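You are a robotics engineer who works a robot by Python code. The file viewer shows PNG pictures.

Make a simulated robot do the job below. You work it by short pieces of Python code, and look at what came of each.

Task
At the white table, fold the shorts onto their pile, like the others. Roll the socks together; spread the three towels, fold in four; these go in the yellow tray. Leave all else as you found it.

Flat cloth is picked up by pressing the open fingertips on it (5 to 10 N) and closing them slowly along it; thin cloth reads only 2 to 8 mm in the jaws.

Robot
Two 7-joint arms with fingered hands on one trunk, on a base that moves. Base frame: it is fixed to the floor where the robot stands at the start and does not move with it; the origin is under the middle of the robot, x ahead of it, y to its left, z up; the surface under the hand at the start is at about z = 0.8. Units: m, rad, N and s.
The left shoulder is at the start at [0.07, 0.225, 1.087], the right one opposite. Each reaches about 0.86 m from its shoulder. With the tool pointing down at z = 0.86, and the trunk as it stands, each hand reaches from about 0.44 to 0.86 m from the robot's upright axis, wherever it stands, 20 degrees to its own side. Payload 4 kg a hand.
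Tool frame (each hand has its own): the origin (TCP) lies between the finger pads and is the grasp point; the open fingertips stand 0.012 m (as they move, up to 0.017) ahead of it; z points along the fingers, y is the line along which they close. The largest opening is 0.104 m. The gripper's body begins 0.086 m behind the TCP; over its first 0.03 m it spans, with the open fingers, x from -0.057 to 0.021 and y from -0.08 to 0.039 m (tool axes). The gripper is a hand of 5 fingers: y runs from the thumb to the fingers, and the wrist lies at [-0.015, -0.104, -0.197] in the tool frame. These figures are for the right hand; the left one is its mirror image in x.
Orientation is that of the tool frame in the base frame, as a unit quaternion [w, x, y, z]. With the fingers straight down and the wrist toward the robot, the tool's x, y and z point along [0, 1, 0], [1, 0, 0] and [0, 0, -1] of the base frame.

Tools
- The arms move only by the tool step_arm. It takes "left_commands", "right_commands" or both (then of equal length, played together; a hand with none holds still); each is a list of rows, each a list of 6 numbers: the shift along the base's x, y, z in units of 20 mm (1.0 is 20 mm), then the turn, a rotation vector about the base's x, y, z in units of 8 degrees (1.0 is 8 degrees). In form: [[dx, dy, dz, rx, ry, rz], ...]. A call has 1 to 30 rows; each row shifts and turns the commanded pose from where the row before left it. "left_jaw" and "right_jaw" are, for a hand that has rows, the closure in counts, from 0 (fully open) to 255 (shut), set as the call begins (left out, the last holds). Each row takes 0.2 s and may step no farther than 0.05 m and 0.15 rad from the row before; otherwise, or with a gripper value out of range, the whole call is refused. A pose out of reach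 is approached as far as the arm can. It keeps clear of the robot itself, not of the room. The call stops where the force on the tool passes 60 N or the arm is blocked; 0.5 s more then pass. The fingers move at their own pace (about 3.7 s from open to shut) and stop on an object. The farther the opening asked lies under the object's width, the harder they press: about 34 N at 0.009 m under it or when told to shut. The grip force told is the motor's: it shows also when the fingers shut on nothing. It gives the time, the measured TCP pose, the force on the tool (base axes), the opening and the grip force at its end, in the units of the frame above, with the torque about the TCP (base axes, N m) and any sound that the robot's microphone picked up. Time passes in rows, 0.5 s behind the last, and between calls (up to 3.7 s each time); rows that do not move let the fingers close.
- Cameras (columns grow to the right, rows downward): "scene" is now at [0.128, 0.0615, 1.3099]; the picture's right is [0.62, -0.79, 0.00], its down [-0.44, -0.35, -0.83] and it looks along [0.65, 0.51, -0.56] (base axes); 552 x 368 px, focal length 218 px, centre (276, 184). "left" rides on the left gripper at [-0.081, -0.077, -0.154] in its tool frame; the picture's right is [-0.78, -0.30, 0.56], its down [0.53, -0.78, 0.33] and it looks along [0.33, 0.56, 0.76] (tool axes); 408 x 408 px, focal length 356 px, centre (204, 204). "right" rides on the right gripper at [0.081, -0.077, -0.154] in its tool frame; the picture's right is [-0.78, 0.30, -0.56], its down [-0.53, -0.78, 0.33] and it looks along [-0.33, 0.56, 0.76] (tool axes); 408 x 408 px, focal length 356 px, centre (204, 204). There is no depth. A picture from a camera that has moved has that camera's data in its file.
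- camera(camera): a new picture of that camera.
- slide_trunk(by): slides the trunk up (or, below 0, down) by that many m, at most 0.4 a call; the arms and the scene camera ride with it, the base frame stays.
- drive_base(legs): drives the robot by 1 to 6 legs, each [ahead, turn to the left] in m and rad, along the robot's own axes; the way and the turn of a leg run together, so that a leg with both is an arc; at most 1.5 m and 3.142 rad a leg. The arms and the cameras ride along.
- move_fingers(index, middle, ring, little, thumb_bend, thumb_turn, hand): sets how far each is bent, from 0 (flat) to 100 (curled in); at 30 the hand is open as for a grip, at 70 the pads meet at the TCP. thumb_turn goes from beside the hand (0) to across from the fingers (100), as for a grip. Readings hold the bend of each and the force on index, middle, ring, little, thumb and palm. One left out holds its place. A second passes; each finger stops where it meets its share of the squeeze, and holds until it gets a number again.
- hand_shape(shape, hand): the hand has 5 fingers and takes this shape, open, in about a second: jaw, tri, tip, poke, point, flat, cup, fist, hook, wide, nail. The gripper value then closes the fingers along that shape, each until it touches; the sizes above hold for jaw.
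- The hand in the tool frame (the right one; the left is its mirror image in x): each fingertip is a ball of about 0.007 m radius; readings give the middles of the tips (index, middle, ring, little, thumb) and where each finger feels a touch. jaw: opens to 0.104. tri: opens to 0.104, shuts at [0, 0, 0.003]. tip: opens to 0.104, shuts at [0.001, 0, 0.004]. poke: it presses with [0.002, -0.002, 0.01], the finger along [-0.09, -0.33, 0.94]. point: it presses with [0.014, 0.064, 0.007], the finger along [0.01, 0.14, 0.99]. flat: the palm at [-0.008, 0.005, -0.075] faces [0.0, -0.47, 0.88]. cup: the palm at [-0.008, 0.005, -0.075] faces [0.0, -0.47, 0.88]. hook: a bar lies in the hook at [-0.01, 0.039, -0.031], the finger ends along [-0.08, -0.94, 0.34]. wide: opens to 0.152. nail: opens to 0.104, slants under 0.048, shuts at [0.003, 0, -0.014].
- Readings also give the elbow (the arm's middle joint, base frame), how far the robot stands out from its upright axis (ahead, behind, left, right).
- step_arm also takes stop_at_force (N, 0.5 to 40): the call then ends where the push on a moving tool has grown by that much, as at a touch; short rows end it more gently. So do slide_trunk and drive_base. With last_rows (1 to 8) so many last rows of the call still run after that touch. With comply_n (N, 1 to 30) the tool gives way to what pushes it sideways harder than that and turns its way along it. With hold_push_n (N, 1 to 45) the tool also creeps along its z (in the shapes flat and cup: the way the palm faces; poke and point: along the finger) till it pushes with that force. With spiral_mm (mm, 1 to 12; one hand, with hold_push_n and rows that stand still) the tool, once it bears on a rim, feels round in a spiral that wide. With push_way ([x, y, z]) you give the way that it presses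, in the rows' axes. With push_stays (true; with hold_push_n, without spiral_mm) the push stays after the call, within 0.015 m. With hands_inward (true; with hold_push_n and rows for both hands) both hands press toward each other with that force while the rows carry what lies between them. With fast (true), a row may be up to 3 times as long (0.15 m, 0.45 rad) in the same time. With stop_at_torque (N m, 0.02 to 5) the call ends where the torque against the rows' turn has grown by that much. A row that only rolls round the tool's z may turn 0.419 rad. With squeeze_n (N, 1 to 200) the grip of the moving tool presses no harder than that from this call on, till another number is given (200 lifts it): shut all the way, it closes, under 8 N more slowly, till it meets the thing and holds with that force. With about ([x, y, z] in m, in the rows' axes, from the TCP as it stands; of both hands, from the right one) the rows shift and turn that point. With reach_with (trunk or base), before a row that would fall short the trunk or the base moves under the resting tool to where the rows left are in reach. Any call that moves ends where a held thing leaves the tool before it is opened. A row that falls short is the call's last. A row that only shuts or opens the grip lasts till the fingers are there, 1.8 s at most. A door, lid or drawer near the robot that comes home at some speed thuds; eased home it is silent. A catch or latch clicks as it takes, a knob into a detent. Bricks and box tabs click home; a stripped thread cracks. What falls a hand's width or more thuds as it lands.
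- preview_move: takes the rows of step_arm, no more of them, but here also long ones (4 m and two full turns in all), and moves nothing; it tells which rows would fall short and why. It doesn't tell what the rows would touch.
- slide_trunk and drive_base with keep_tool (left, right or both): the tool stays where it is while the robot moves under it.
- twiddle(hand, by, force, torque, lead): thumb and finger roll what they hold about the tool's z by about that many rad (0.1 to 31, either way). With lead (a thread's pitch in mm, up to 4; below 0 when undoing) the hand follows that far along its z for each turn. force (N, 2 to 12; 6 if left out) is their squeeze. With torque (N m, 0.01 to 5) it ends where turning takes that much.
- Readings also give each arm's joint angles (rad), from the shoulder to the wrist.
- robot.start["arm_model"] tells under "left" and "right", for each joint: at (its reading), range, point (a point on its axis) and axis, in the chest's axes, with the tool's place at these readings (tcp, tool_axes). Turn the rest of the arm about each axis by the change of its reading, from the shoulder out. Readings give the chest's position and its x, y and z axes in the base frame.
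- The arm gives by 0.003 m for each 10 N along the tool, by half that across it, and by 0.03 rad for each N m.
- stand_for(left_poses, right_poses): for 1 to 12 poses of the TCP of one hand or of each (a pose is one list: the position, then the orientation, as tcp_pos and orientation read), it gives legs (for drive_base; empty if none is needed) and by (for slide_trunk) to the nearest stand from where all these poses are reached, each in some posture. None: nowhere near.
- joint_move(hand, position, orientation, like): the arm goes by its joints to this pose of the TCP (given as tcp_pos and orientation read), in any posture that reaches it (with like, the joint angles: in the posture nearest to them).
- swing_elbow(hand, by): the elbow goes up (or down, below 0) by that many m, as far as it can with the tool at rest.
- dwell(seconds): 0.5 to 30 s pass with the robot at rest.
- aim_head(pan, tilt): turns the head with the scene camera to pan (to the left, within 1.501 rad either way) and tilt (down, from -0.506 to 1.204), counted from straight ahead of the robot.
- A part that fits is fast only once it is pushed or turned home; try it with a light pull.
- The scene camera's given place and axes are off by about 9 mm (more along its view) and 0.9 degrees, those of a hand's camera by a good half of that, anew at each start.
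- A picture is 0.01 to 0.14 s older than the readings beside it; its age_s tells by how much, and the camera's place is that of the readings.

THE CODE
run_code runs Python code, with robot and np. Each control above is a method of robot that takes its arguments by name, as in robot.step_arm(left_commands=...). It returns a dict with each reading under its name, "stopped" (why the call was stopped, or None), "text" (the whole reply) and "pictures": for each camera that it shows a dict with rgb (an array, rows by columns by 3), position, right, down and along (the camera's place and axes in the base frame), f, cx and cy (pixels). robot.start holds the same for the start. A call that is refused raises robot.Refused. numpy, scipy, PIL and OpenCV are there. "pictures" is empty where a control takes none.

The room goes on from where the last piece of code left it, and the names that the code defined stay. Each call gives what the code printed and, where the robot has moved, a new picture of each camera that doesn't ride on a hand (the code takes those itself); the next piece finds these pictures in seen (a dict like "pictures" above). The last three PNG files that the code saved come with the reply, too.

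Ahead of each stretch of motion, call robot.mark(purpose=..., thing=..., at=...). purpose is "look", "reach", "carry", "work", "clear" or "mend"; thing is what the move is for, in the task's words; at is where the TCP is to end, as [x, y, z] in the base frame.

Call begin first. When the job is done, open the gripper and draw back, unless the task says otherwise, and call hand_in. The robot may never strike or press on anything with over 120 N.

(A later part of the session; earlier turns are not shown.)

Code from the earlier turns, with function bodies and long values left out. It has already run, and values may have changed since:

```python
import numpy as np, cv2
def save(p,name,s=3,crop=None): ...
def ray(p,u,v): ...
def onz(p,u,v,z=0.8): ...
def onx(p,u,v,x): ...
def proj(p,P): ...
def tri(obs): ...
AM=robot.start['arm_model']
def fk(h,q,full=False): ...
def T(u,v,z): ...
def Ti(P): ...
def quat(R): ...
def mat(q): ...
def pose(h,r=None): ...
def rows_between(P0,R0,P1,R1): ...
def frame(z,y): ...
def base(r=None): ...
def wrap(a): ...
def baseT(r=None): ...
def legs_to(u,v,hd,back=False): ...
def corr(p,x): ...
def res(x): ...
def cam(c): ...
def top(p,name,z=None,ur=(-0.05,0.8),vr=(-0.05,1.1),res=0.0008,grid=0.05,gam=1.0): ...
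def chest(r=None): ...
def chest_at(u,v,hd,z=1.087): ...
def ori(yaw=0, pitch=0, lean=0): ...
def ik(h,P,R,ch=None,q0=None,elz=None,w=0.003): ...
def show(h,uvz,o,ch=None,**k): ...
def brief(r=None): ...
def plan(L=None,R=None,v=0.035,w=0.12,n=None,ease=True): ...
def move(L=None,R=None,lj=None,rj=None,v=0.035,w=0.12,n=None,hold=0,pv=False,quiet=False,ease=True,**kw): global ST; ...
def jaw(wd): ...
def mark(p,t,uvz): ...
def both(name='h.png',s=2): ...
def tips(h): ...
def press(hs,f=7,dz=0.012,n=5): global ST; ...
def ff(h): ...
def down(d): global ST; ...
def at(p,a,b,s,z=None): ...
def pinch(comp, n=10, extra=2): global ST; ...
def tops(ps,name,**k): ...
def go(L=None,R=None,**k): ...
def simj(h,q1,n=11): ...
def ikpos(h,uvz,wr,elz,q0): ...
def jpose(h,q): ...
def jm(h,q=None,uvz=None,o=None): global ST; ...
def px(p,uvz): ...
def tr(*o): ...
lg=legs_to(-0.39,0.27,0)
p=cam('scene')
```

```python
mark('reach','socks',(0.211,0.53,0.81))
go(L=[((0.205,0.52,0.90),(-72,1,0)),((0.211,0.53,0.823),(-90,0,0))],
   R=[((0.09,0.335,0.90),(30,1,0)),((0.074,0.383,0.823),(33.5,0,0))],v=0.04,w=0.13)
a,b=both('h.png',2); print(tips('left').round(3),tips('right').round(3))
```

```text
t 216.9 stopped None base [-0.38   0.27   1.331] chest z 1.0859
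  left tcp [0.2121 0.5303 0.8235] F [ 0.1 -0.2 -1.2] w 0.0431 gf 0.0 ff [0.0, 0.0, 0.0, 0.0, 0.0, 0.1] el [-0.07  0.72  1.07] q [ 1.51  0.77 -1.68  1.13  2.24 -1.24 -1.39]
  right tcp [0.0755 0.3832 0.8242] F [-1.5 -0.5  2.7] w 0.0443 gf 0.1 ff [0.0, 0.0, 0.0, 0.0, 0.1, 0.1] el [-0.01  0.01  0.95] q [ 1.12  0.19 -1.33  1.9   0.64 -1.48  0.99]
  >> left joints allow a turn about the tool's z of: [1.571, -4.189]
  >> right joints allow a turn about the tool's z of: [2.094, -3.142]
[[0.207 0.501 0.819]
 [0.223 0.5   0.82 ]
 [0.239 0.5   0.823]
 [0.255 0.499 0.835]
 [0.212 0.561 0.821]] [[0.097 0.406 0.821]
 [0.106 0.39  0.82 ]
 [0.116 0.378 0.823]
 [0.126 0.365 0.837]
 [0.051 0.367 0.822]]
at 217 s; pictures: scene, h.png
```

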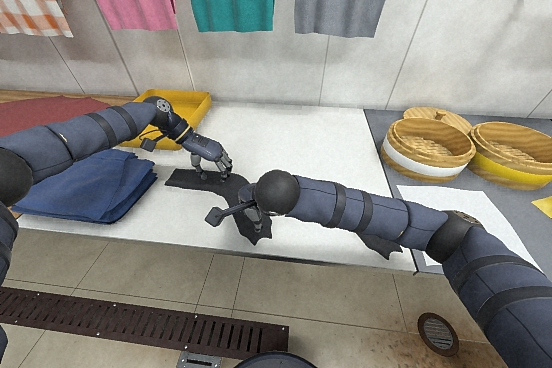

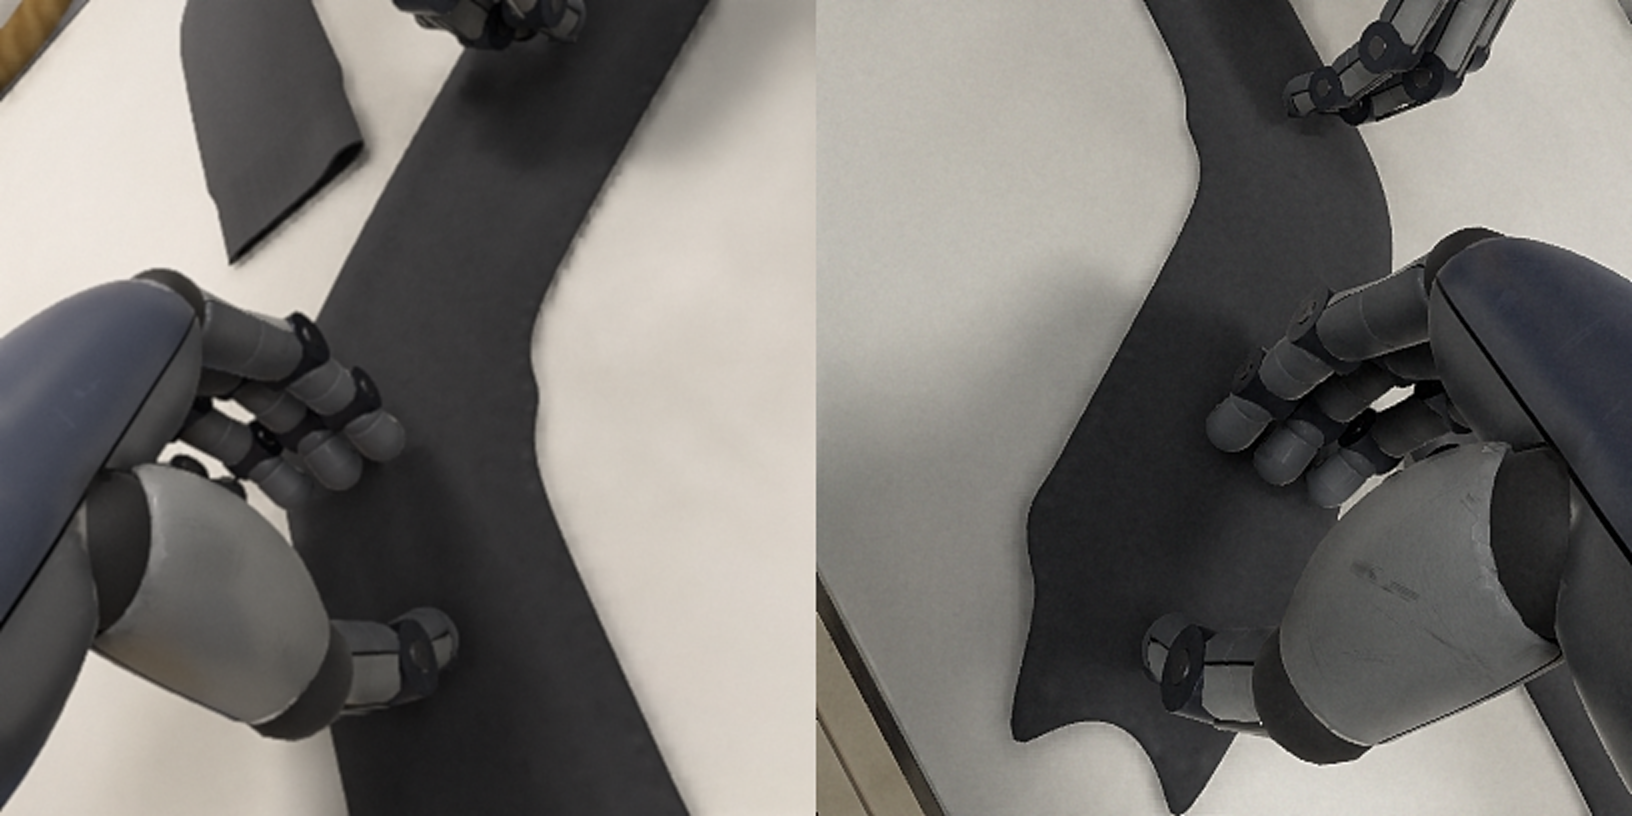

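```python
mark('reach','socks',(0.211,0.51,0.812))
down({'left':0.0155,'right':0.016})
```

```text
left z 0.8132 ff [0.1 0.  0.1 0.  0.1 0. ] F [0.8, -0.5, 6.0]
right z 0.813 ff [0.  0.  0.1 0.1 0.  0.1] F [-1.5, -1.0, 13.3]
at 218 s; pictures: scene
```

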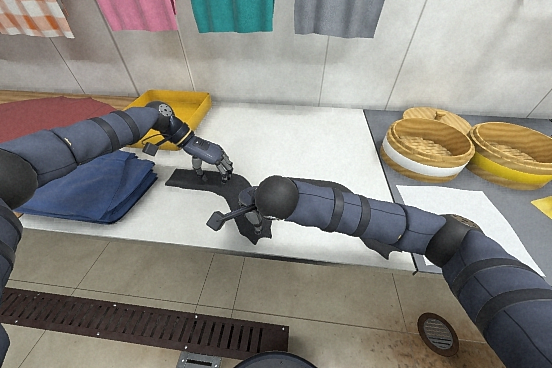

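```python
pinch({'left':0.021,'right':0.021},n=8,extra=2)
a,b=both('h.png',2)
```

```text
t 220.2 stopped None base [-0.38   0.27   1.331] chest z 1.0836
  left tcp [0.2114 0.5089 0.8136] F [-1.6  0.7  8.1] w 0.0 gf 34.2 ff [0.1, 0.1, 0.0, 0.0, 0.0, 0.1] el [-0.06  0.71  1.06] q [ 1.51  0.74 -1.71  1.15  2.25 -1.19 -1.37]
  right tcp [0.0926 0.3949 0.8133] F [-2.1 -2.3 13. ] w 0.0 gf 33.5 ff [0.0, 0.0, 0.0, 0.0, 0.1, 0.0] el [-0.    0.02  0.95] q [ 1.13  0.17 -1.35  1.81  0.63 -1.42  0.97]
  >> left joints allow a turn about the tool's z of: [1.571, -0.873]
  >> right joints allow a turn about the tool's z of: [1.92, -2.618]
at 221 s; pictures: scene, h.png
```

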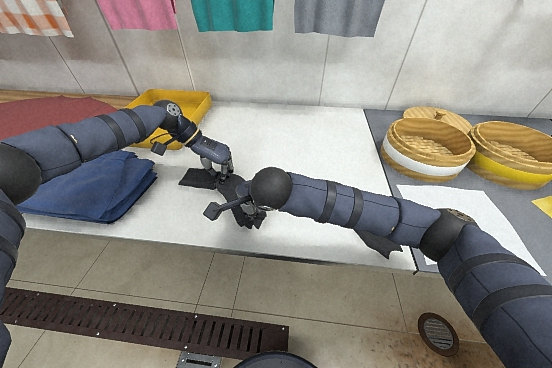

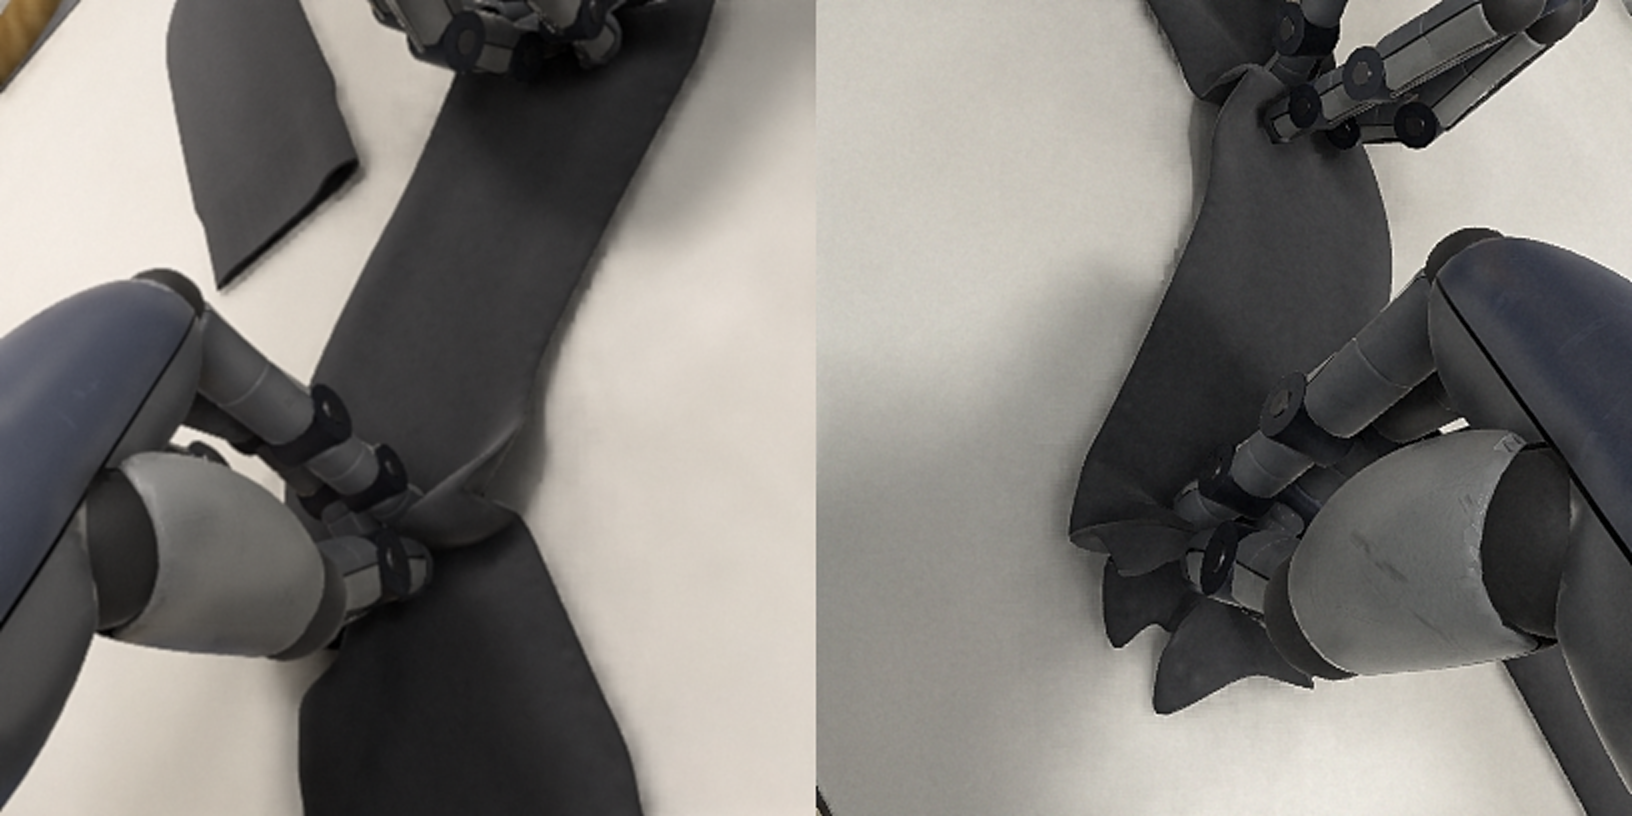

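```python
mark('carry','socks',(0.2114,0.34,0.96))
dl=np.array([0.2114,0.509]); dr=np.array([0.0926,0.395])
def wp(dv,z): return ((dl[0],dl[1]+dv,z),None),((dr[0],dr[1]+dv,z),None)
W=[wp(-0.02,0.89),wp(-0.08,0.955),wp(-0.15,0.965)]
go(L=[w[0] for w in W],R=[w[1] for w in W],v=0.028)
a,b=both('h.png',2); p=cam('scene'); save(p,'s.png',4,(130,90,430,290))
```

```text
t 223.4 stopped None base [-0.38   0.27   1.331] chest z 1.084
  left tcp [0.2126 0.36   0.9601] F [-0.9 -1.4  0.6] w 0.0 gf 34.1 ff [0.0, 0.1, 0.1, 0.0, 0.0, 0.1] el [-0.02  0.65  1.14] q [ 1.76  0.5  -1.66  1.22  2.24 -1.23 -0.96]
  right tcp [0.0926 0.245  0.9599] F [-3.5 -0.   3.4] w 0.0 gf 34.2 ff [0.0, 0.0, 0.1, 0.0, 0.0, 0.0] el [-0.02 -0.1   1.01] q [ 1.29  0.53 -1.    2.11  1.06 -1.64  0.8 ]
  >> left joints allow a turn about the tool's z of: [1.047, -3.665]
  >> right joints allow a turn about the tool's z of: [2.793, -3.491]
at 225 s; pictures: scene, h.png, s.png
```

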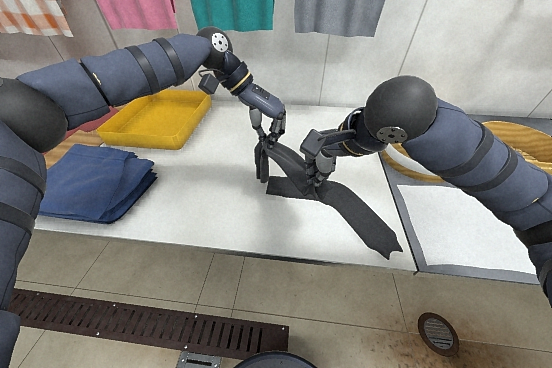

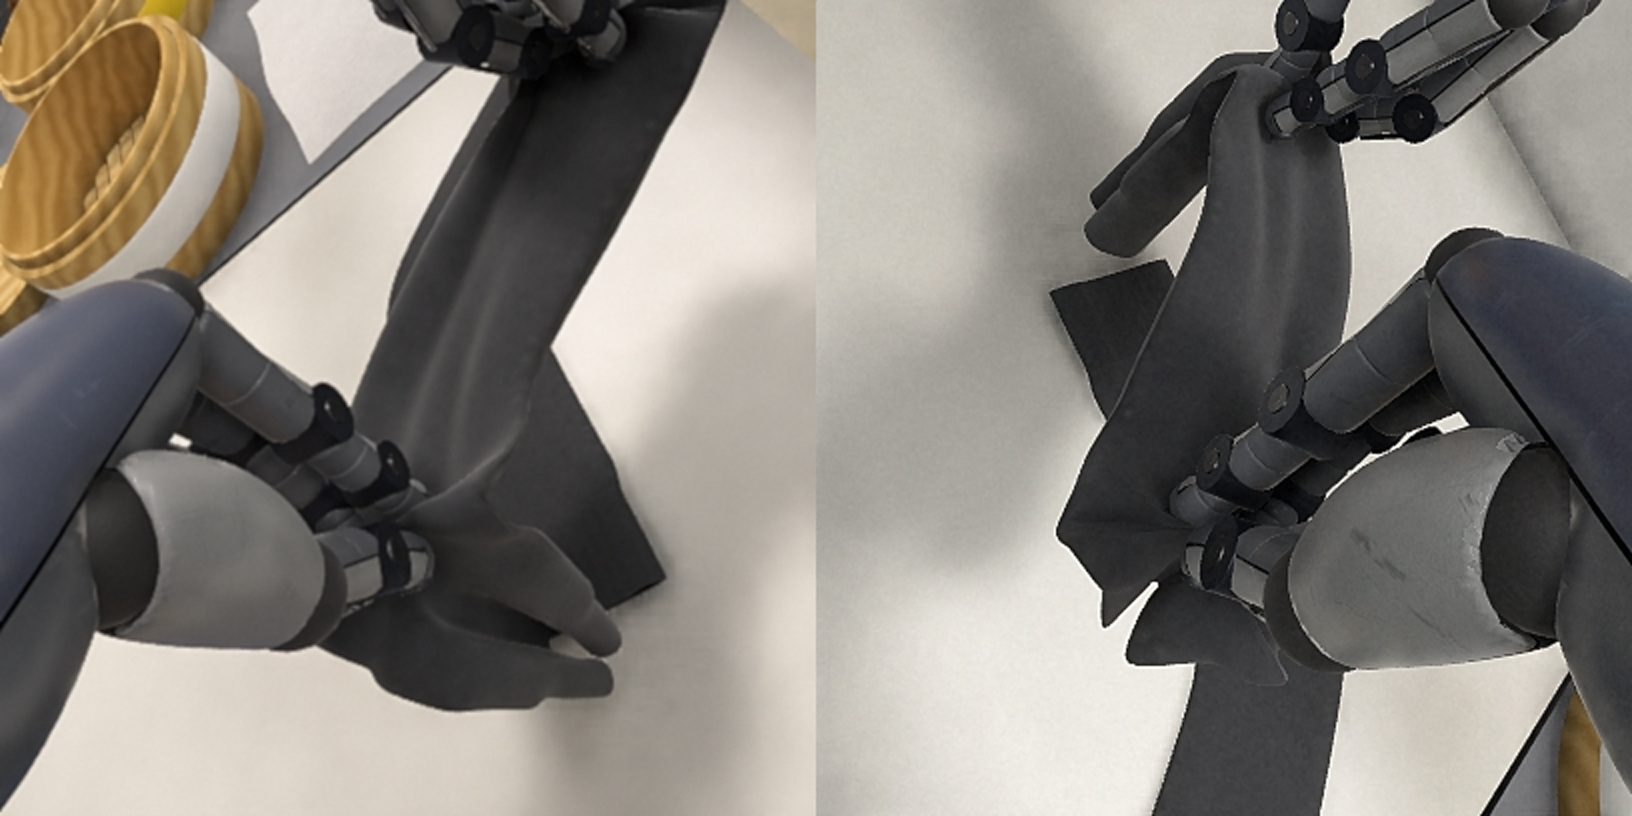

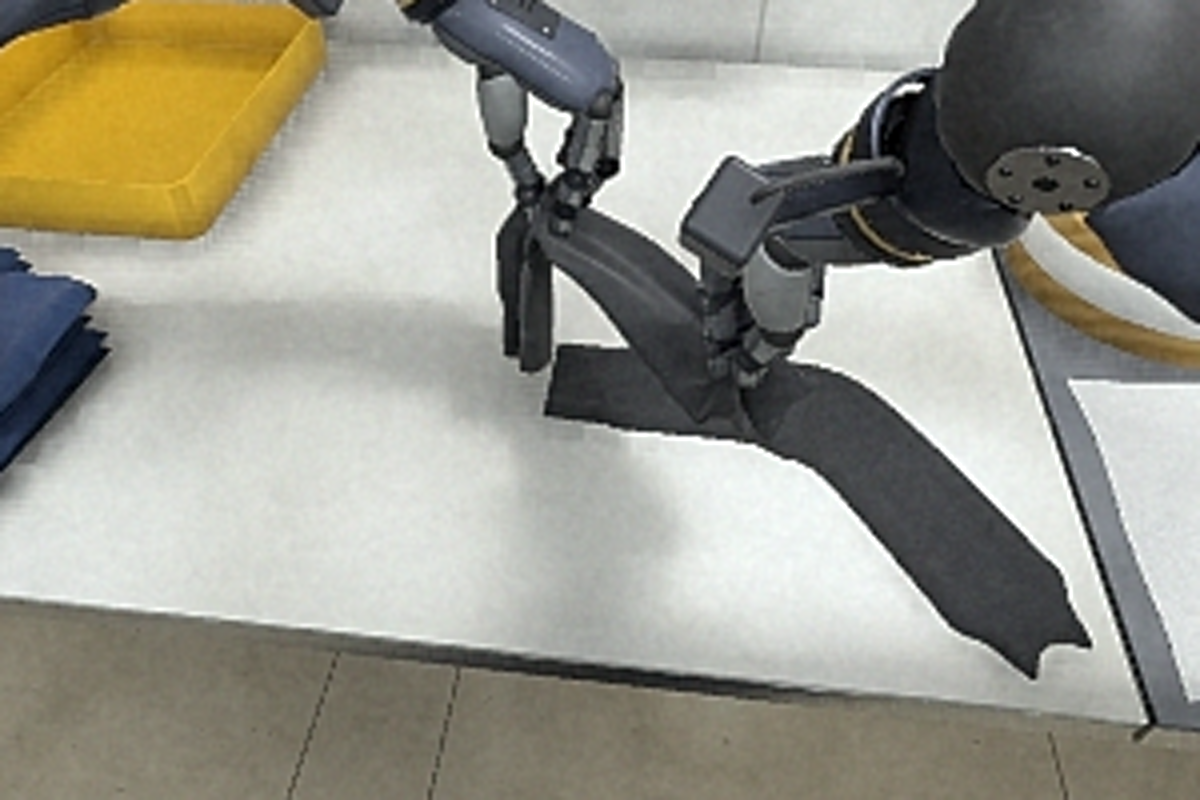

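```python
print(tr((p,130*4+535,90*4+371,4),(b,1110-816,250,2)))
print(tr((p,130*4+535,90*4+371,4),(a,615,645,2)))
print(tr((p,130*4+511,90*4+356,4),(a,610,682,2)))
print(at(p,130*4+545,90*4+414,4),at(p,130*4+558,90*4+345,4), at(b,1050-816,293,2), at(b,1167-816,259,2), at(a,665,577,2))
```

```text
(array([0.233, 0.382, 0.796]), np.float64(0.1))
(array([0.211, 0.382, 0.816]), np.float64(4.4))
(array([0.214, 0.397, 0.828]), np.float64(1.8))
[0.182 0.367 0.804] [0.255 0.367 0.804] [0.18  0.366 0.804] [0.259 0.365 0.804] [0.18  0.368 0.804]
at 225 s; pictures: none, as the robot has not moved
```

```python
mark('carry','socks',(0.2114,0.203,0.823))
W=[wp(-0.178,0.948),wp(-0.222,0.922),wp(-0.27,0.868),wp(-0.307,0.823)]
go(L=[w[0] for w in W],R=[w[1] for w in W],v=0.02)
a,b=both('h.png',2); p=cam('scene'); save(p,'s.png',4,(180,100,480,300))
```

```text
t 228.3 stopped None base [-0.38   0.27   1.331] chest z 1.0846
  left tcp [0.2105 0.2013 0.8226] F [-0.7  0.5  1.2] w 0.0 gf 34.0 ff [0.1, 0.0, 0.1, 0.1, 0.0, 0.1] el [0.01 0.53 1.07] q [ 1.54  0.12 -1.76  1.03  2.15 -0.94 -0.9 ]
  right tcp [0.093  0.0872 0.8227] F [-0.9  0.3  1.1] w 0.0 gf 33.8 ff [0.0, 0.1, 0.1, 0.0, 0.0, 0.0] el [-0.16 -0.23  0.98] q [ 0.85  1.09 -0.96  2.2   1.   -1.13  0.48]
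  >> left joints allow a turn about the tool's z of: [0.524, -0.698]
  >> right joints allow a turn about the tool's z of: [2.269, -3.491]
at 228 s; pictures: scene, h.png, s.png
```

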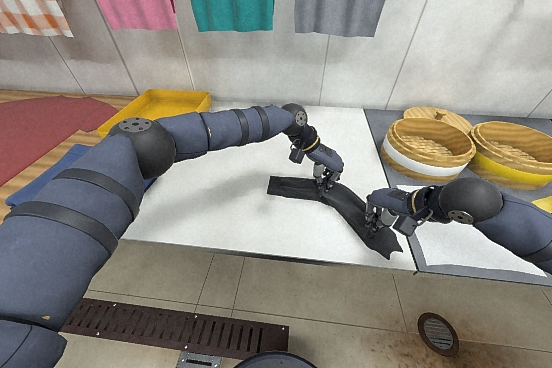

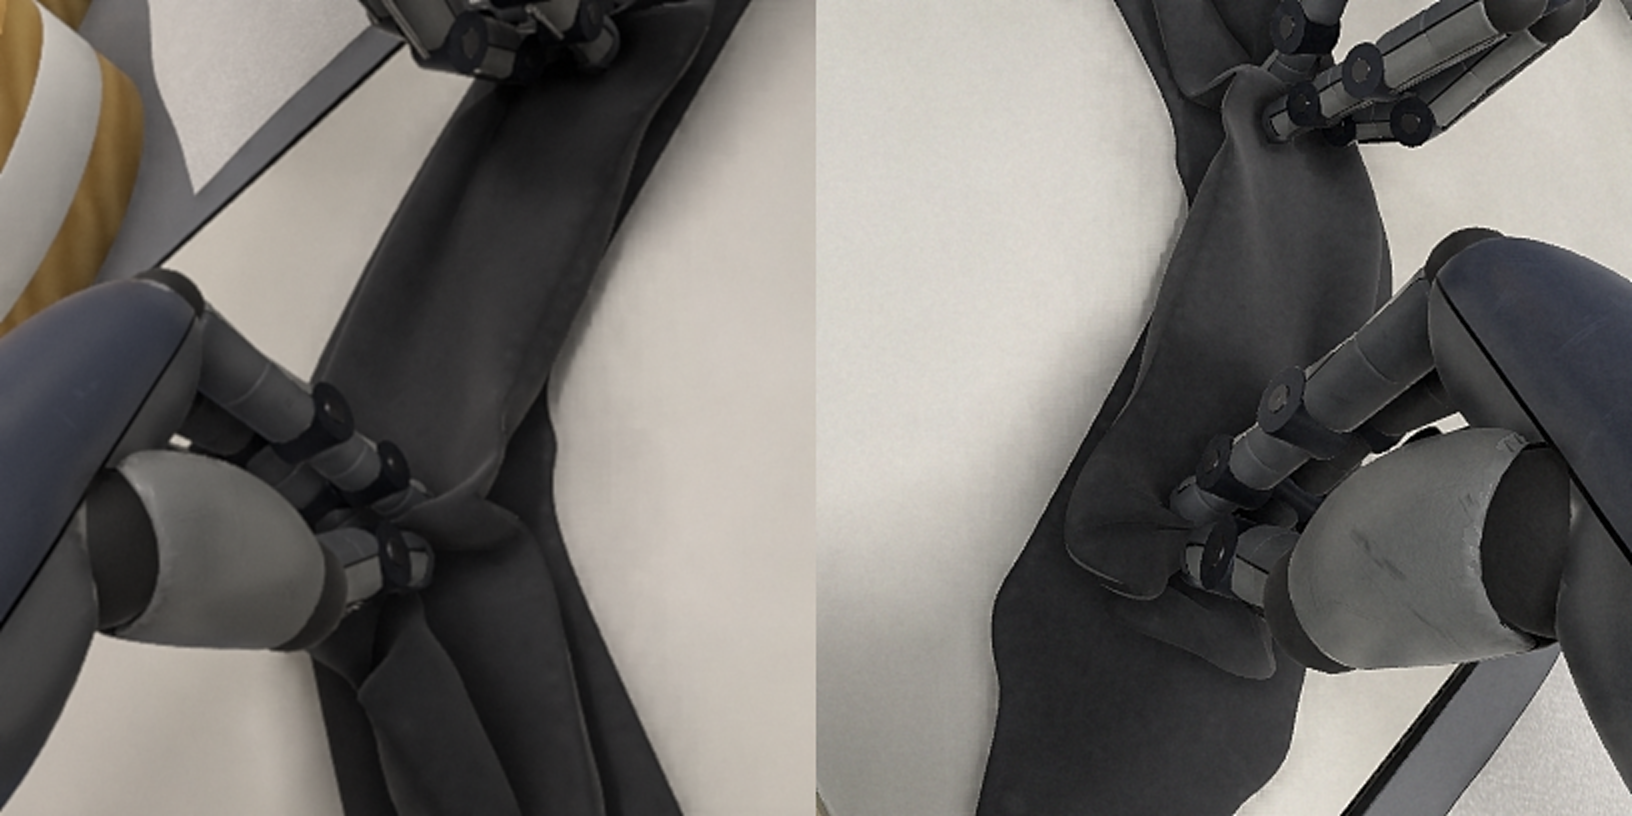

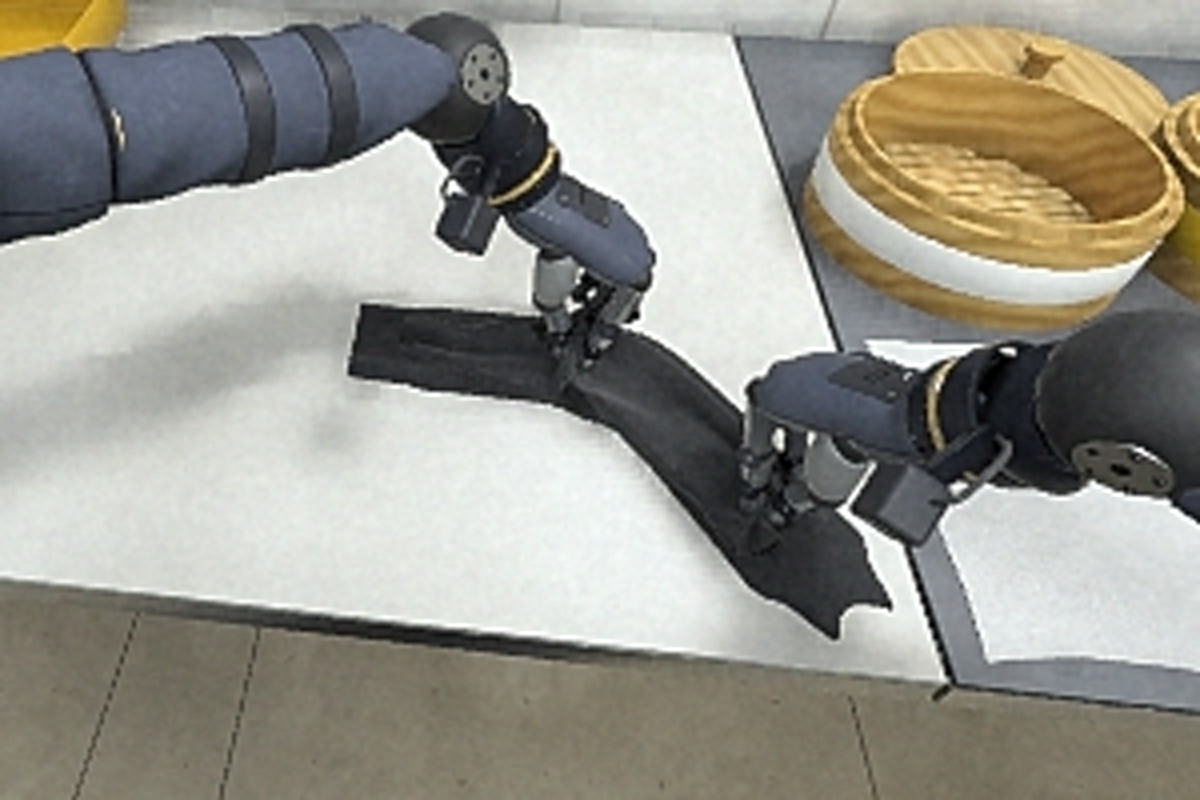

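```python
mark('clear','socks',(0.2114,0.225,0.87))
yl=pose('left')[1][:,1]; yr=pose('right')[1][:,1]
L=[list(-yl*0.003/0.02)+[0,0,0]]*7+[[0,0,0.6,0,0,0],[0,0,1.2,0,0,0],[0,0,0.6,0,0,0]]
R=[list(-yr*0.003/0.02)+[0,0,0]]*7+[[0,0,0.4,0,0,0],[0,0,0.6,0,0,0],[0,0,0.4,0,0,0]]
ST=robot.step_arm(left_commands=L,right_commands=R,left_jaw=jaw(0.044),right_jaw=jaw(0.044)); brief()
a,b=both('h.png',2); p=cam('scene'); save(p,'s.png',4,(180,100,480,300))
tops([p,a,b],'t.png',z=0.808,ur=(-0.02,0.3),vr=(-0.02,0.42),res=0.0008,gam=0.6)
```

```text
t 230.7 stopped None base [-0.38   0.27   1.331] chest z 1.0832
  left tcp [0.211  0.2228 0.8703] F [-0.3 -0.5 -1.3] w 0.045 gf 0.1 ff [0.0, 0.1, 0.0, 0.0, 0.1, 0.1] el [0.01 0.55 1.1 ] q [ 1.63  0.19 -1.73  1.09  2.17 -1.   -0.87]
  right tcp [0.0752 0.0757 0.8513] F [-1.8 -0.4  2. ] w 0.045 gf 0.2 ff [0.1, 0.0, 0.0, 0.0, 0.0, 0.1] el [-0.18 -0.25  1.  ] q [ 0.88  1.17 -0.92  2.28  1.09 -1.16  0.48]
  >> left joints allow a turn about the tool's z of: [0.698, -1.745]
  >> right joints allow a turn about the tool's z of: [2.094, -3.665]
at 231 s; pictures: scene, h.png, s.png, t.png
```

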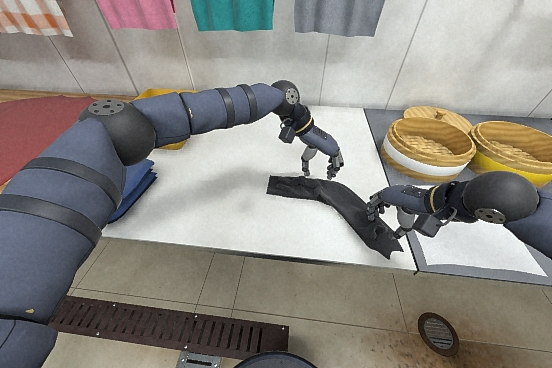

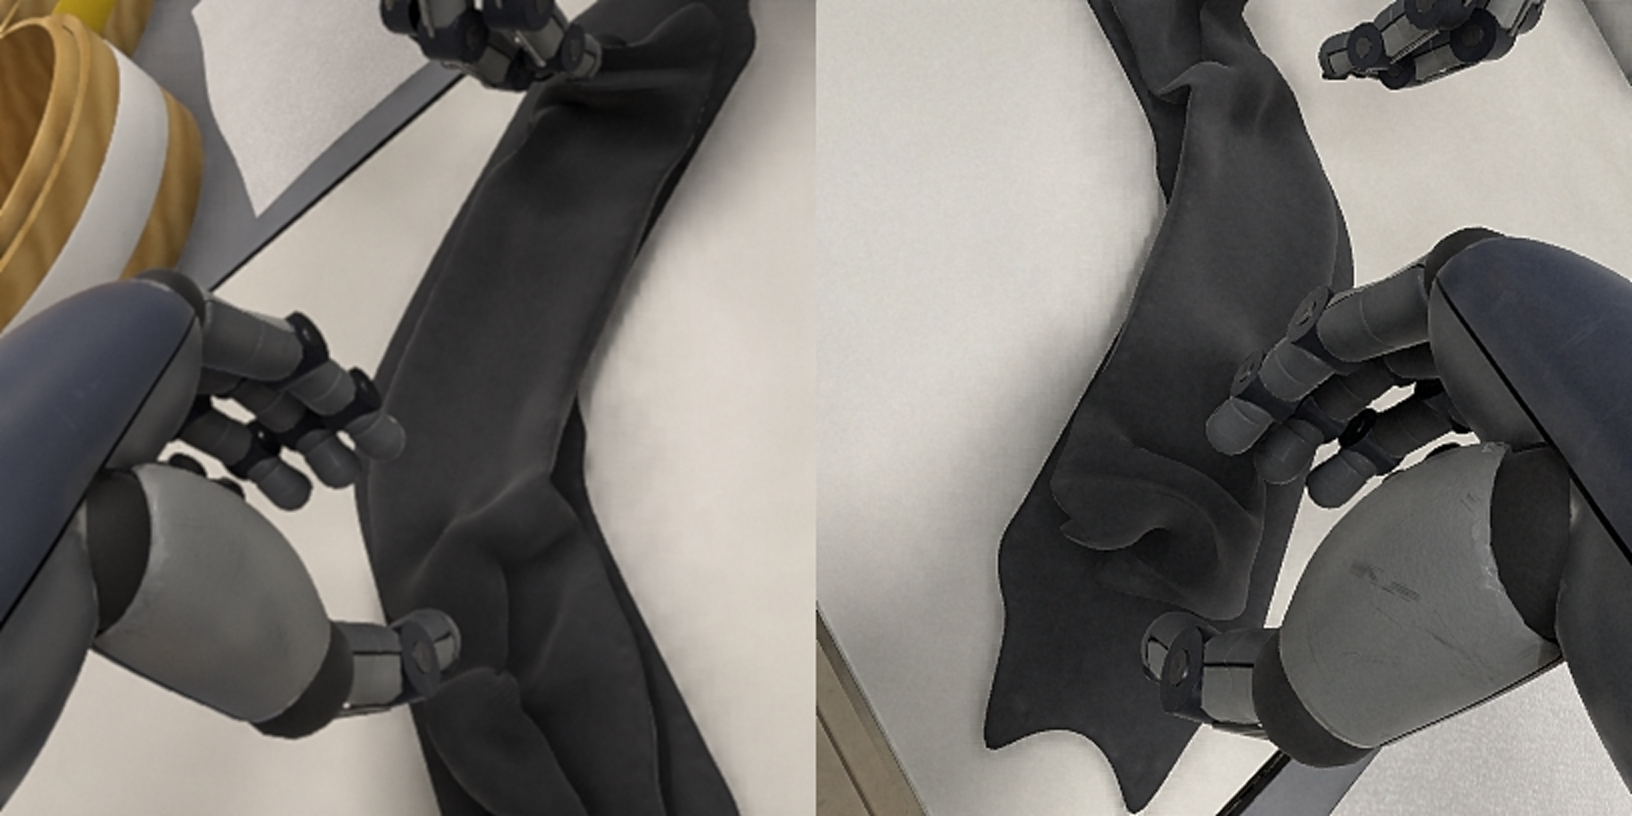

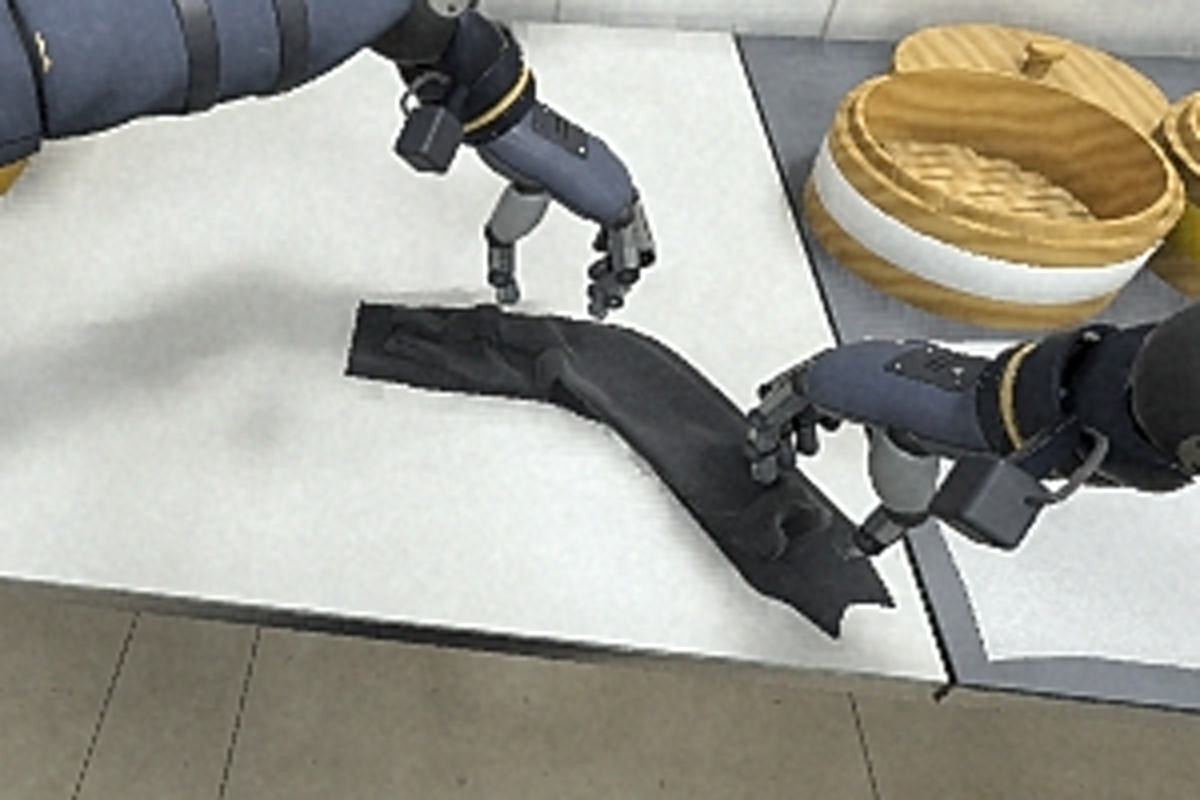

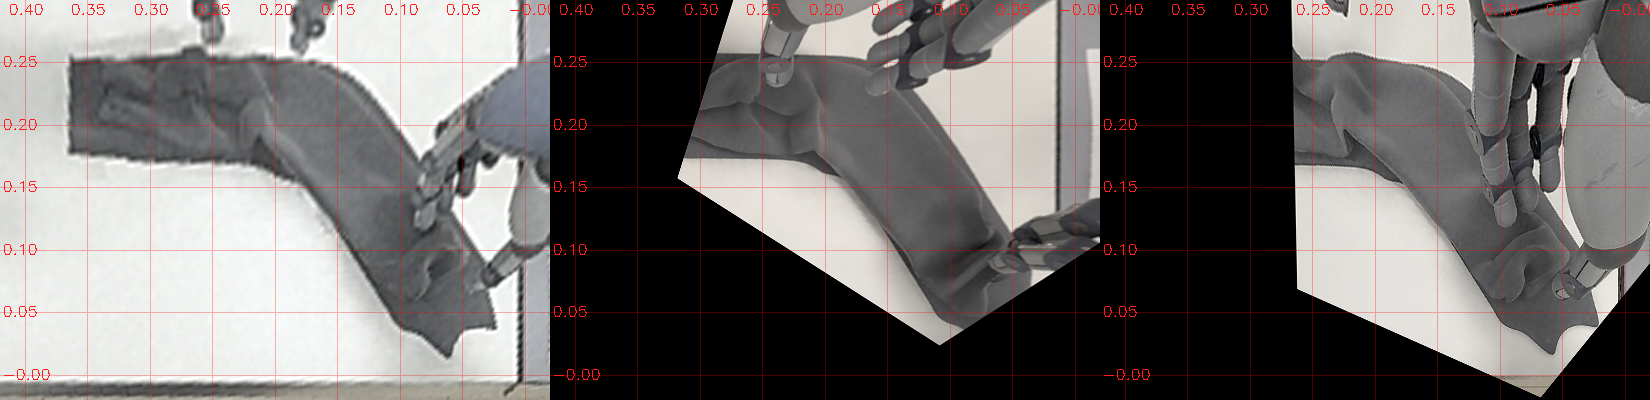

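```python
print(np.round(AM['right']['range'],2))
q0=np.array(ST['right_joint angles'])
for ch,name in [(chest(),'now'),(chest_at(-0.38,0.42,0),'left'),(chest_at(-0.38,0.27,0,1.0),'low')]:
    print(name)
    for elz in (0.8,0.88,0.96):
        show('right',(0.09,0.083,0.825),(33.5,55,0),ch,q0=q0,elz=elz)
    for elz in (0.82,0.9,0.98):
        show('right',(0.14,0.115,0.83),(33.5,55,0),ch,q0=q0,elz=elz)
    for elz in (0.9,0.98):
        show('right',(0.20,0.16,0.83),(62,55,0),ch,q0=q0,elz=elz)
        show('right',(0.215,0.25,0.835),(90,55,0),ch,q0=q0,elz=elz)
top(b,'t.png',z=0.81,ur=(0.0,0.2),vr=(0.0,0.2),res=0.00025,gam=0.55,grid=0.02)
```

```text
[[-1.15  2.97]
 [-0.4   2.57]
 [-2.57  2.57]
 [ 0.03  2.51]
 [-2.86  2.86]
 [-2.01  2.01]
 [-3.    3.  ]]
now
right (0.09, 0.083, 0.825) (33.5, 55, 0) q [-0.38  0.54  0.07  2.18 -1.45  0.35  2.02] err 0.000 elb [-0.39 -0.12  0.81] wr [-0.09 -0.05  0.85]
right (0.09, 0.083, 0.825) (33.5, 55, 0) q [-0.36  0.9  -0.16  2.18  0.65  0.08  0.08] err 0.000 elb [-0.35 -0.21  0.88] wr [-0.09 -0.05  0.85]
right (0.09, 0.083, 0.825) (33.5, 55, 0) q [-0.1   1.23 -0.6   2.18  1.51  0.43 -0.62] err 0.000 elb [-0.29 -0.26  0.96] wr [-0.09 -0.05  0.85]
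right (0.14, 0.115, 0.83) (33.5, 55, 0) q [-0.13  0.7  -0.22  2.09  1.21 -0.14 -0.55] err 0.000 elb [-0.31 -0.16  0.83] wr [-0.04 -0.02  0.86]
right (0.14, 0.115, 0.83) (33.5, 55, 0) q [ 0.07  1.   -0.59  2.09 -1.31 -0.22  2.15] err 0.000 elb [-0.27 -0.22  0.9 ] wr [-0.04 -0.02  0.86]
right (0.14, 0.115, 0.83) (33.5, 55, 0) q [ 0.68  1.2  -1.36  2.09 -1.34 -0.57  2.38] err 0.000 elb [-0.21 -0.25  0.98] wr [-0.04 -0.02  0.86]
right (0.2, 0.16, 0.83) (62, 55, 0) q [ 0.62  0.88 -0.91  1.58 -0.26  0.54  1.25] err 0.000 elb [-0.16 -0.19  0.91] wr [ 0.11 -0.04  0.86]
right (0.215, 0.25, 0.835) (90, 55, 0) q [ 0.85  0.44 -0.83  1.02  2.47 -1.19 -1.64] err 0.000 elb [-0.06 -0.07  0.89] wr [0.23 0.03 0.86]
right (0.2, 0.16, 0.83) (62, 55, 0) q [ 1.03  0.97 -1.51  1.58  0.45  0.57  0.73] err 0.000 elb [-0.12 -0.21  0.98] wr [ 0.11 -0.04  0.86]
right (0.215, 0.25, 0.835) (90, 55, 0) q [ 1.01  0.52 -1.21  1.02  2.84 -1.11 -1.81] err 0.000 elb [-0.05 -0.09  0.93] wr [0.23 0.03 0.86]
left
right (0.09, 0.083, 0.825) (33.5, 55, 0) q [-0.33  0.51  0.46  1.89 -1.09  0.81  1.79] err 0.000 elb [-0.39  0.02  0.81] wr [-0.09 -0.05  0.85]
right (0.09, 0.083, 0.825) (33.5, 55, 0) q [-0.5   0.85  0.28  1.89 -0.48  0.53  1.35] err 0.000 elb [-0.39 -0.06  0.89] wr [-0.09 -0.05  0.85]
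right (0.09, 0.083, 0.825) (33.5, 55, 0) q [-0.61  1.14  0.14  1.89  0.27  0.5   0.72] err 0.000 elb [-0.37 -0.11  0.96] wr [-0.09 -0.05  0.85]
right (0.14, 0.115, 0.83) (33.5, 55, 0) q [-0.22  0.68  0.2   1.85 -1.    0.56  1.75] err 0.000 elb [-0.35 -0.02  0.83] wr [-0.04 -0.02  0.86]
right (0.14, 0.115, 0.83) (33.5, 55, 0) q [-0.26  1.01 -0.05  1.85 -0.13  0.36  1.07] err 0.000 elb [-0.34 -0.08  0.91] wr [-0.04 -0.02  0.86]
right (0.14, 0.115, 0.83) (33.5, 55, 0) q [-0.11  1.28 -0.41  1.85  0.73  0.45  0.36] err 0.000 elb [-0.3  -0.12  0.98] wr [-0.04 -0.02  0.86]
right (0.2, 0.16, 0.83) (62, 55, 0) q [ 0.49  0.92 -0.58  1.3  -0.42  0.98  1.38] err 0.000 elb [-0.2  -0.06  0.91] wr [ 0.11 -0.04  0.86]
right (0.215, 0.25, 0.835) (90, 55, 0) q [ 0.82  0.45 -0.41  0.77  2.2  -1.63 -1.62] err 0.000 elb [-0.08  0.06  0.9 ] wr [0.23 0.03 0.86]
right (0.2, 0.16, 0.83) (62, 55, 0) q [ 0.89  1.08 -1.29  1.3   0.14  0.94  1.04] err 0.000 elb [-0.17 -0.09  0.98] wr [ 0.11 -0.04  0.86]
right (0.215, 0.25, 0.835) (90, 55, 0) q [ 1.02  0.62 -1.16  0.77  2.84 -1.48 -1.84] err 0.000 elb [-0.07  0.02  0.95] wr [0.23 0.03 0.86]
low
right (0.09, 0.083, 0.825) (33.5, 55, 0) q [-0.27  0.91 -0.02  2.35  0.7  -0.18  0.18] err 0.000 elb [-0.34 -0.22  0.8 ] wr [-0.09 -0.05  0.85]
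right (0.09, 0.083, 0.825) (33.5, 55, 0) q [-0.21  1.17 -0.21  2.35 -0.8  -0.2   1.79] err 0.000 elb [-0.32 -0.26  0.87] wr [-0.09 -0.05  0.85]
right (0.09, 0.083, 0.825) (33.5, 55, 0) q [ 0.64  1.45 -1.21  2.35 -1.2  -0.51  2.34] err 0.000 elb [-0.27 -0.28  0.96] wr [-0.09 -0.05  0.85]
right (0.14, 0.115, 0.83) (33.5, 55, 0) q [ 0.14  0.98 -0.42  2.24  0.02 -0.24  0.91] err 0.000 elb [-0.27 -0.22  0.81] wr [-0.04 -0.02  0.86]
right (0.14, 0.115, 0.83) (33.5, 55, 0) q [ 0.55  1.21 -0.95  2.24 -0.79 -0.38  1.9 ] err 0.000 elb [-0.23 -0.26  0.89] wr [-0.04 -0.02  0.86]
right (0.14, 0.115, 0.83) (33.5, 55, 0) q [ 1.37  1.26 -1.89  2.24 -1.01 -0.61  2.28] err 0.000 elb [-0.19 -0.26  0.97] wr [-0.04 -0.02  0.86]
right (0.2, 0.16, 0.83) (62, 55, 0) q [ 1.03  1.   -1.29  1.71  0.08  0.43  1.16] err 0.000 elb [-0.14 -0.22  0.9 ] wr [ 0.11 -0.04  0.86]
right (0.215, 0.25, 0.835) (90, 55, 0) q [ 1.14  0.56 -1.23  1.16  2.84 -1.03 -1.65] err 0.000 elb [-0.04 -0.12  0.89] wr [0.23 0.03 0.86]
right (0.2, 0.16, 0.83) (62, 55, 0) q [ 1.47  0.99 -1.88  1.71  0.74  0.53  0.66] err 0.000 elb [-0.12 -0.22  0.97] wr [ 0.11 -0.04  0.86]
right (0.215, 0.25, 0.835) (90, 55, 0) q [ 1.14  0.56 -1.23  1.16  2.84 -1.03 -1.65] err 0.000 elb [-0.04 -0.12  0.89] wr [0.23 0.03 0.86]
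at 231 s; pictures: t.png
```

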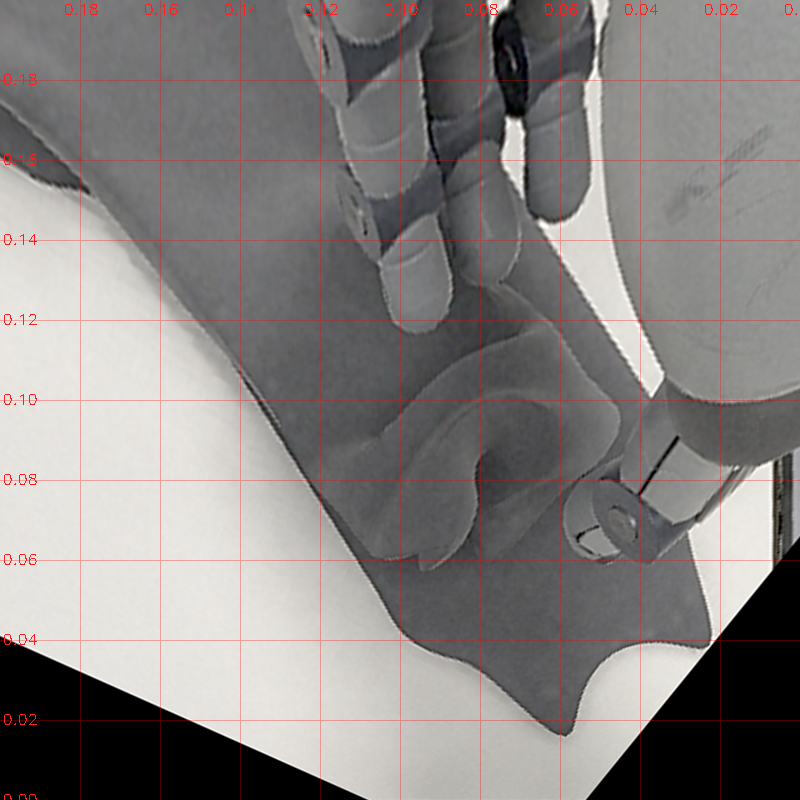

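```python
mark('reach','socks',(0.096,0.091,0.812))
go(L=[((0.17,0.31,0.93),(-90,8,0)),((0.12,0.41,0.95),(-90,18,0))],
   R=[((0.095,0.090,0.845),(33.5,0,0)),((0.096,0.091,0.823),(33.5,0,0))],v=0.04,quiet=True)
down({'right':ST['right_tcp_pos'][2]-0.8105})
a,b=both('h.png',2)
```

```text
right z 0.8147 ff [0.1 0.1 0.  0.1 0.1 0.1] F [-1.2, -0.6, 11.0]
at 233 s; pictures: scene, h.png
```

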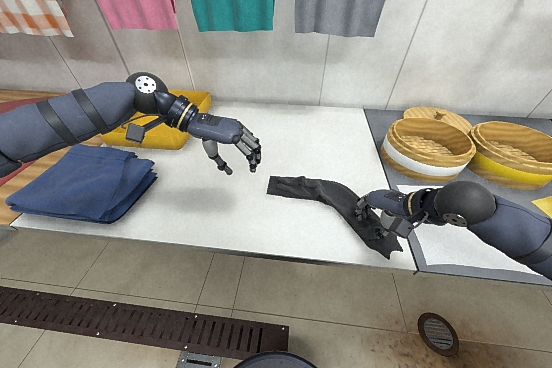

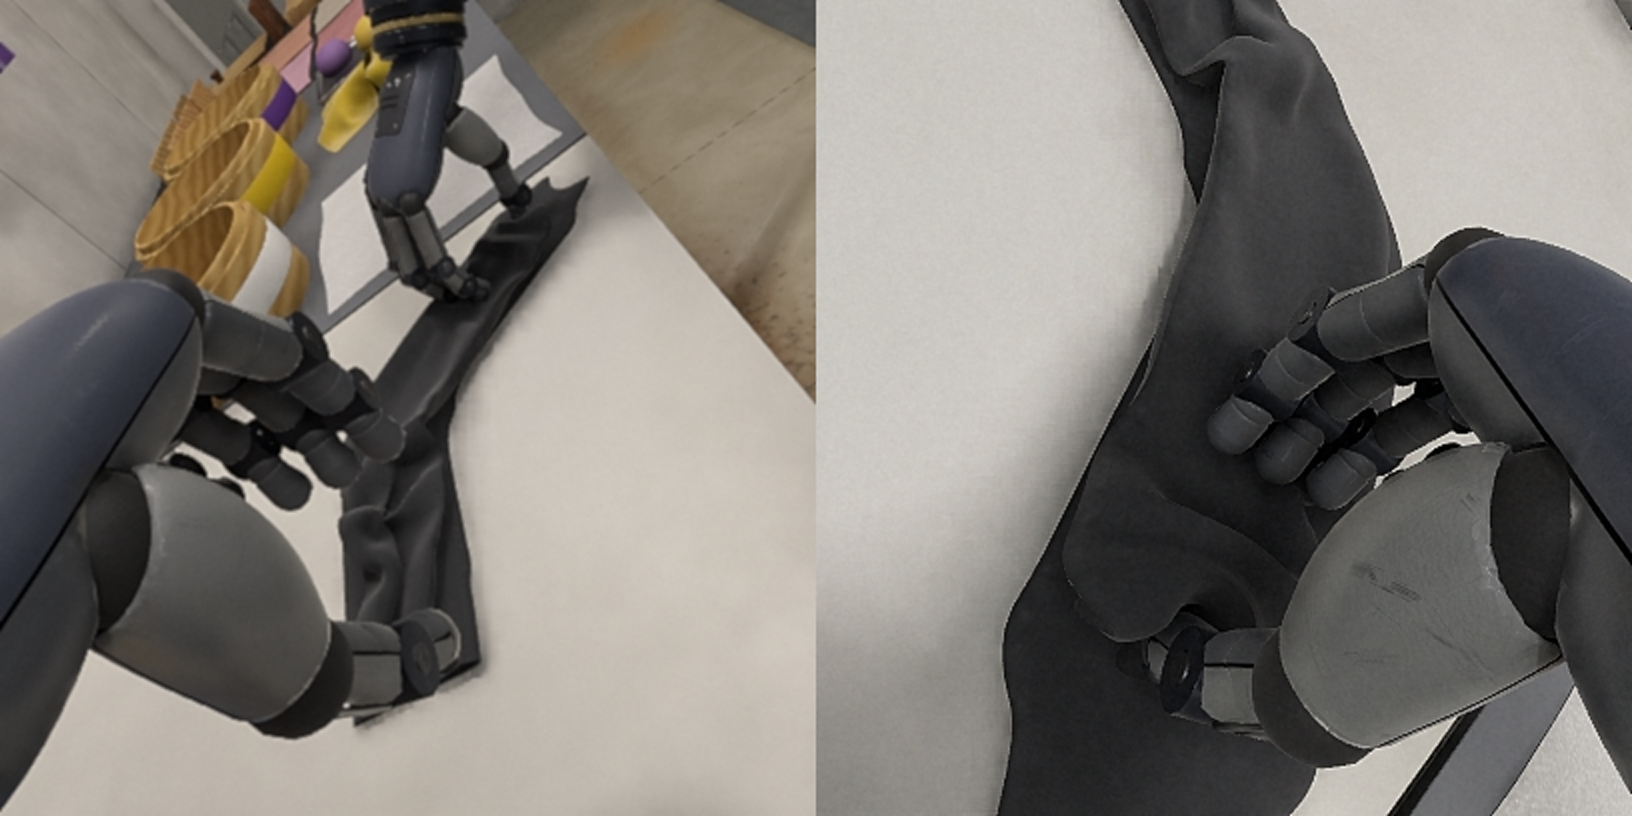

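```python
pinch({'right':0.021},n=8,extra=2)
mark('work','socks',(0.13,0.115,0.875))
def F(s,z,lat=0.005): return (0.04+0.834*s-0.552*lat,0.05+0.552*s+0.834*lat,z)
go(R=[(F(0.10,0.85),(33.5,15,0)),(F(0.113,0.878),(33.5,45,0))],v=0.02)
a,b=both('h.png',2)
```

```text
t 235.8 stopped None base [-0.38   0.27   1.331] chest z 1.0839
  left tcp [0.1194 0.4102 0.9504] F [-0.  -0.6  1.1] w 0.045 gf 0.1 ff [0.1, 0.0, 0.0, 0.0, 0.0, 0.1] el [-0.11  0.76  1.09] q [ 1.6   0.95 -1.55  1.69  2.4  -1.03 -1.06]
  right tcp [0.1135 0.1031 0.8155] F [-2.7 -2.3 10.9] w 0.0 gf 33.6 ff [0.1, 0.1, 0.0, 0.0, 0.0, 0.0] el [-0.15 -0.22  0.97] q [ 0.86  1.01 -0.97  2.13  0.97 -1.13  0.46]
  >> right joints allow a turn about the tool's z of: [2.269, -3.491]
t 238.1 stopped None base [-0.38   0.27   1.331] chest z 1.0839
  left tcp [0.1205 0.4101 0.95  ] F [ 0.5 -0.4  1.8] w 0.045 gf 0.1 ff [0.0, 0.0, 0.0, 0.1, 0.0, 0.1] el [-0.11  0.76  1.09] q [ 1.6   0.95 -1.54  1.69  2.4  -1.03 -1.06]
  right tcp [0.1322 0.116  0.8734] F [0.2 1.9 1.9] w 0.0 gf 34.5 ff [0.0, 0.0, 0.1, 0.0, 0.0, 0.0] el [-0.25 -0.24  0.93] q [ 0.18  1.1  -0.52  2.26  0.1  -0.34  0.92]
  >> right joints allow a turn about the tool's z of: [2.094, -0.349]
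at 238 s; pictures: scene, h.png
```

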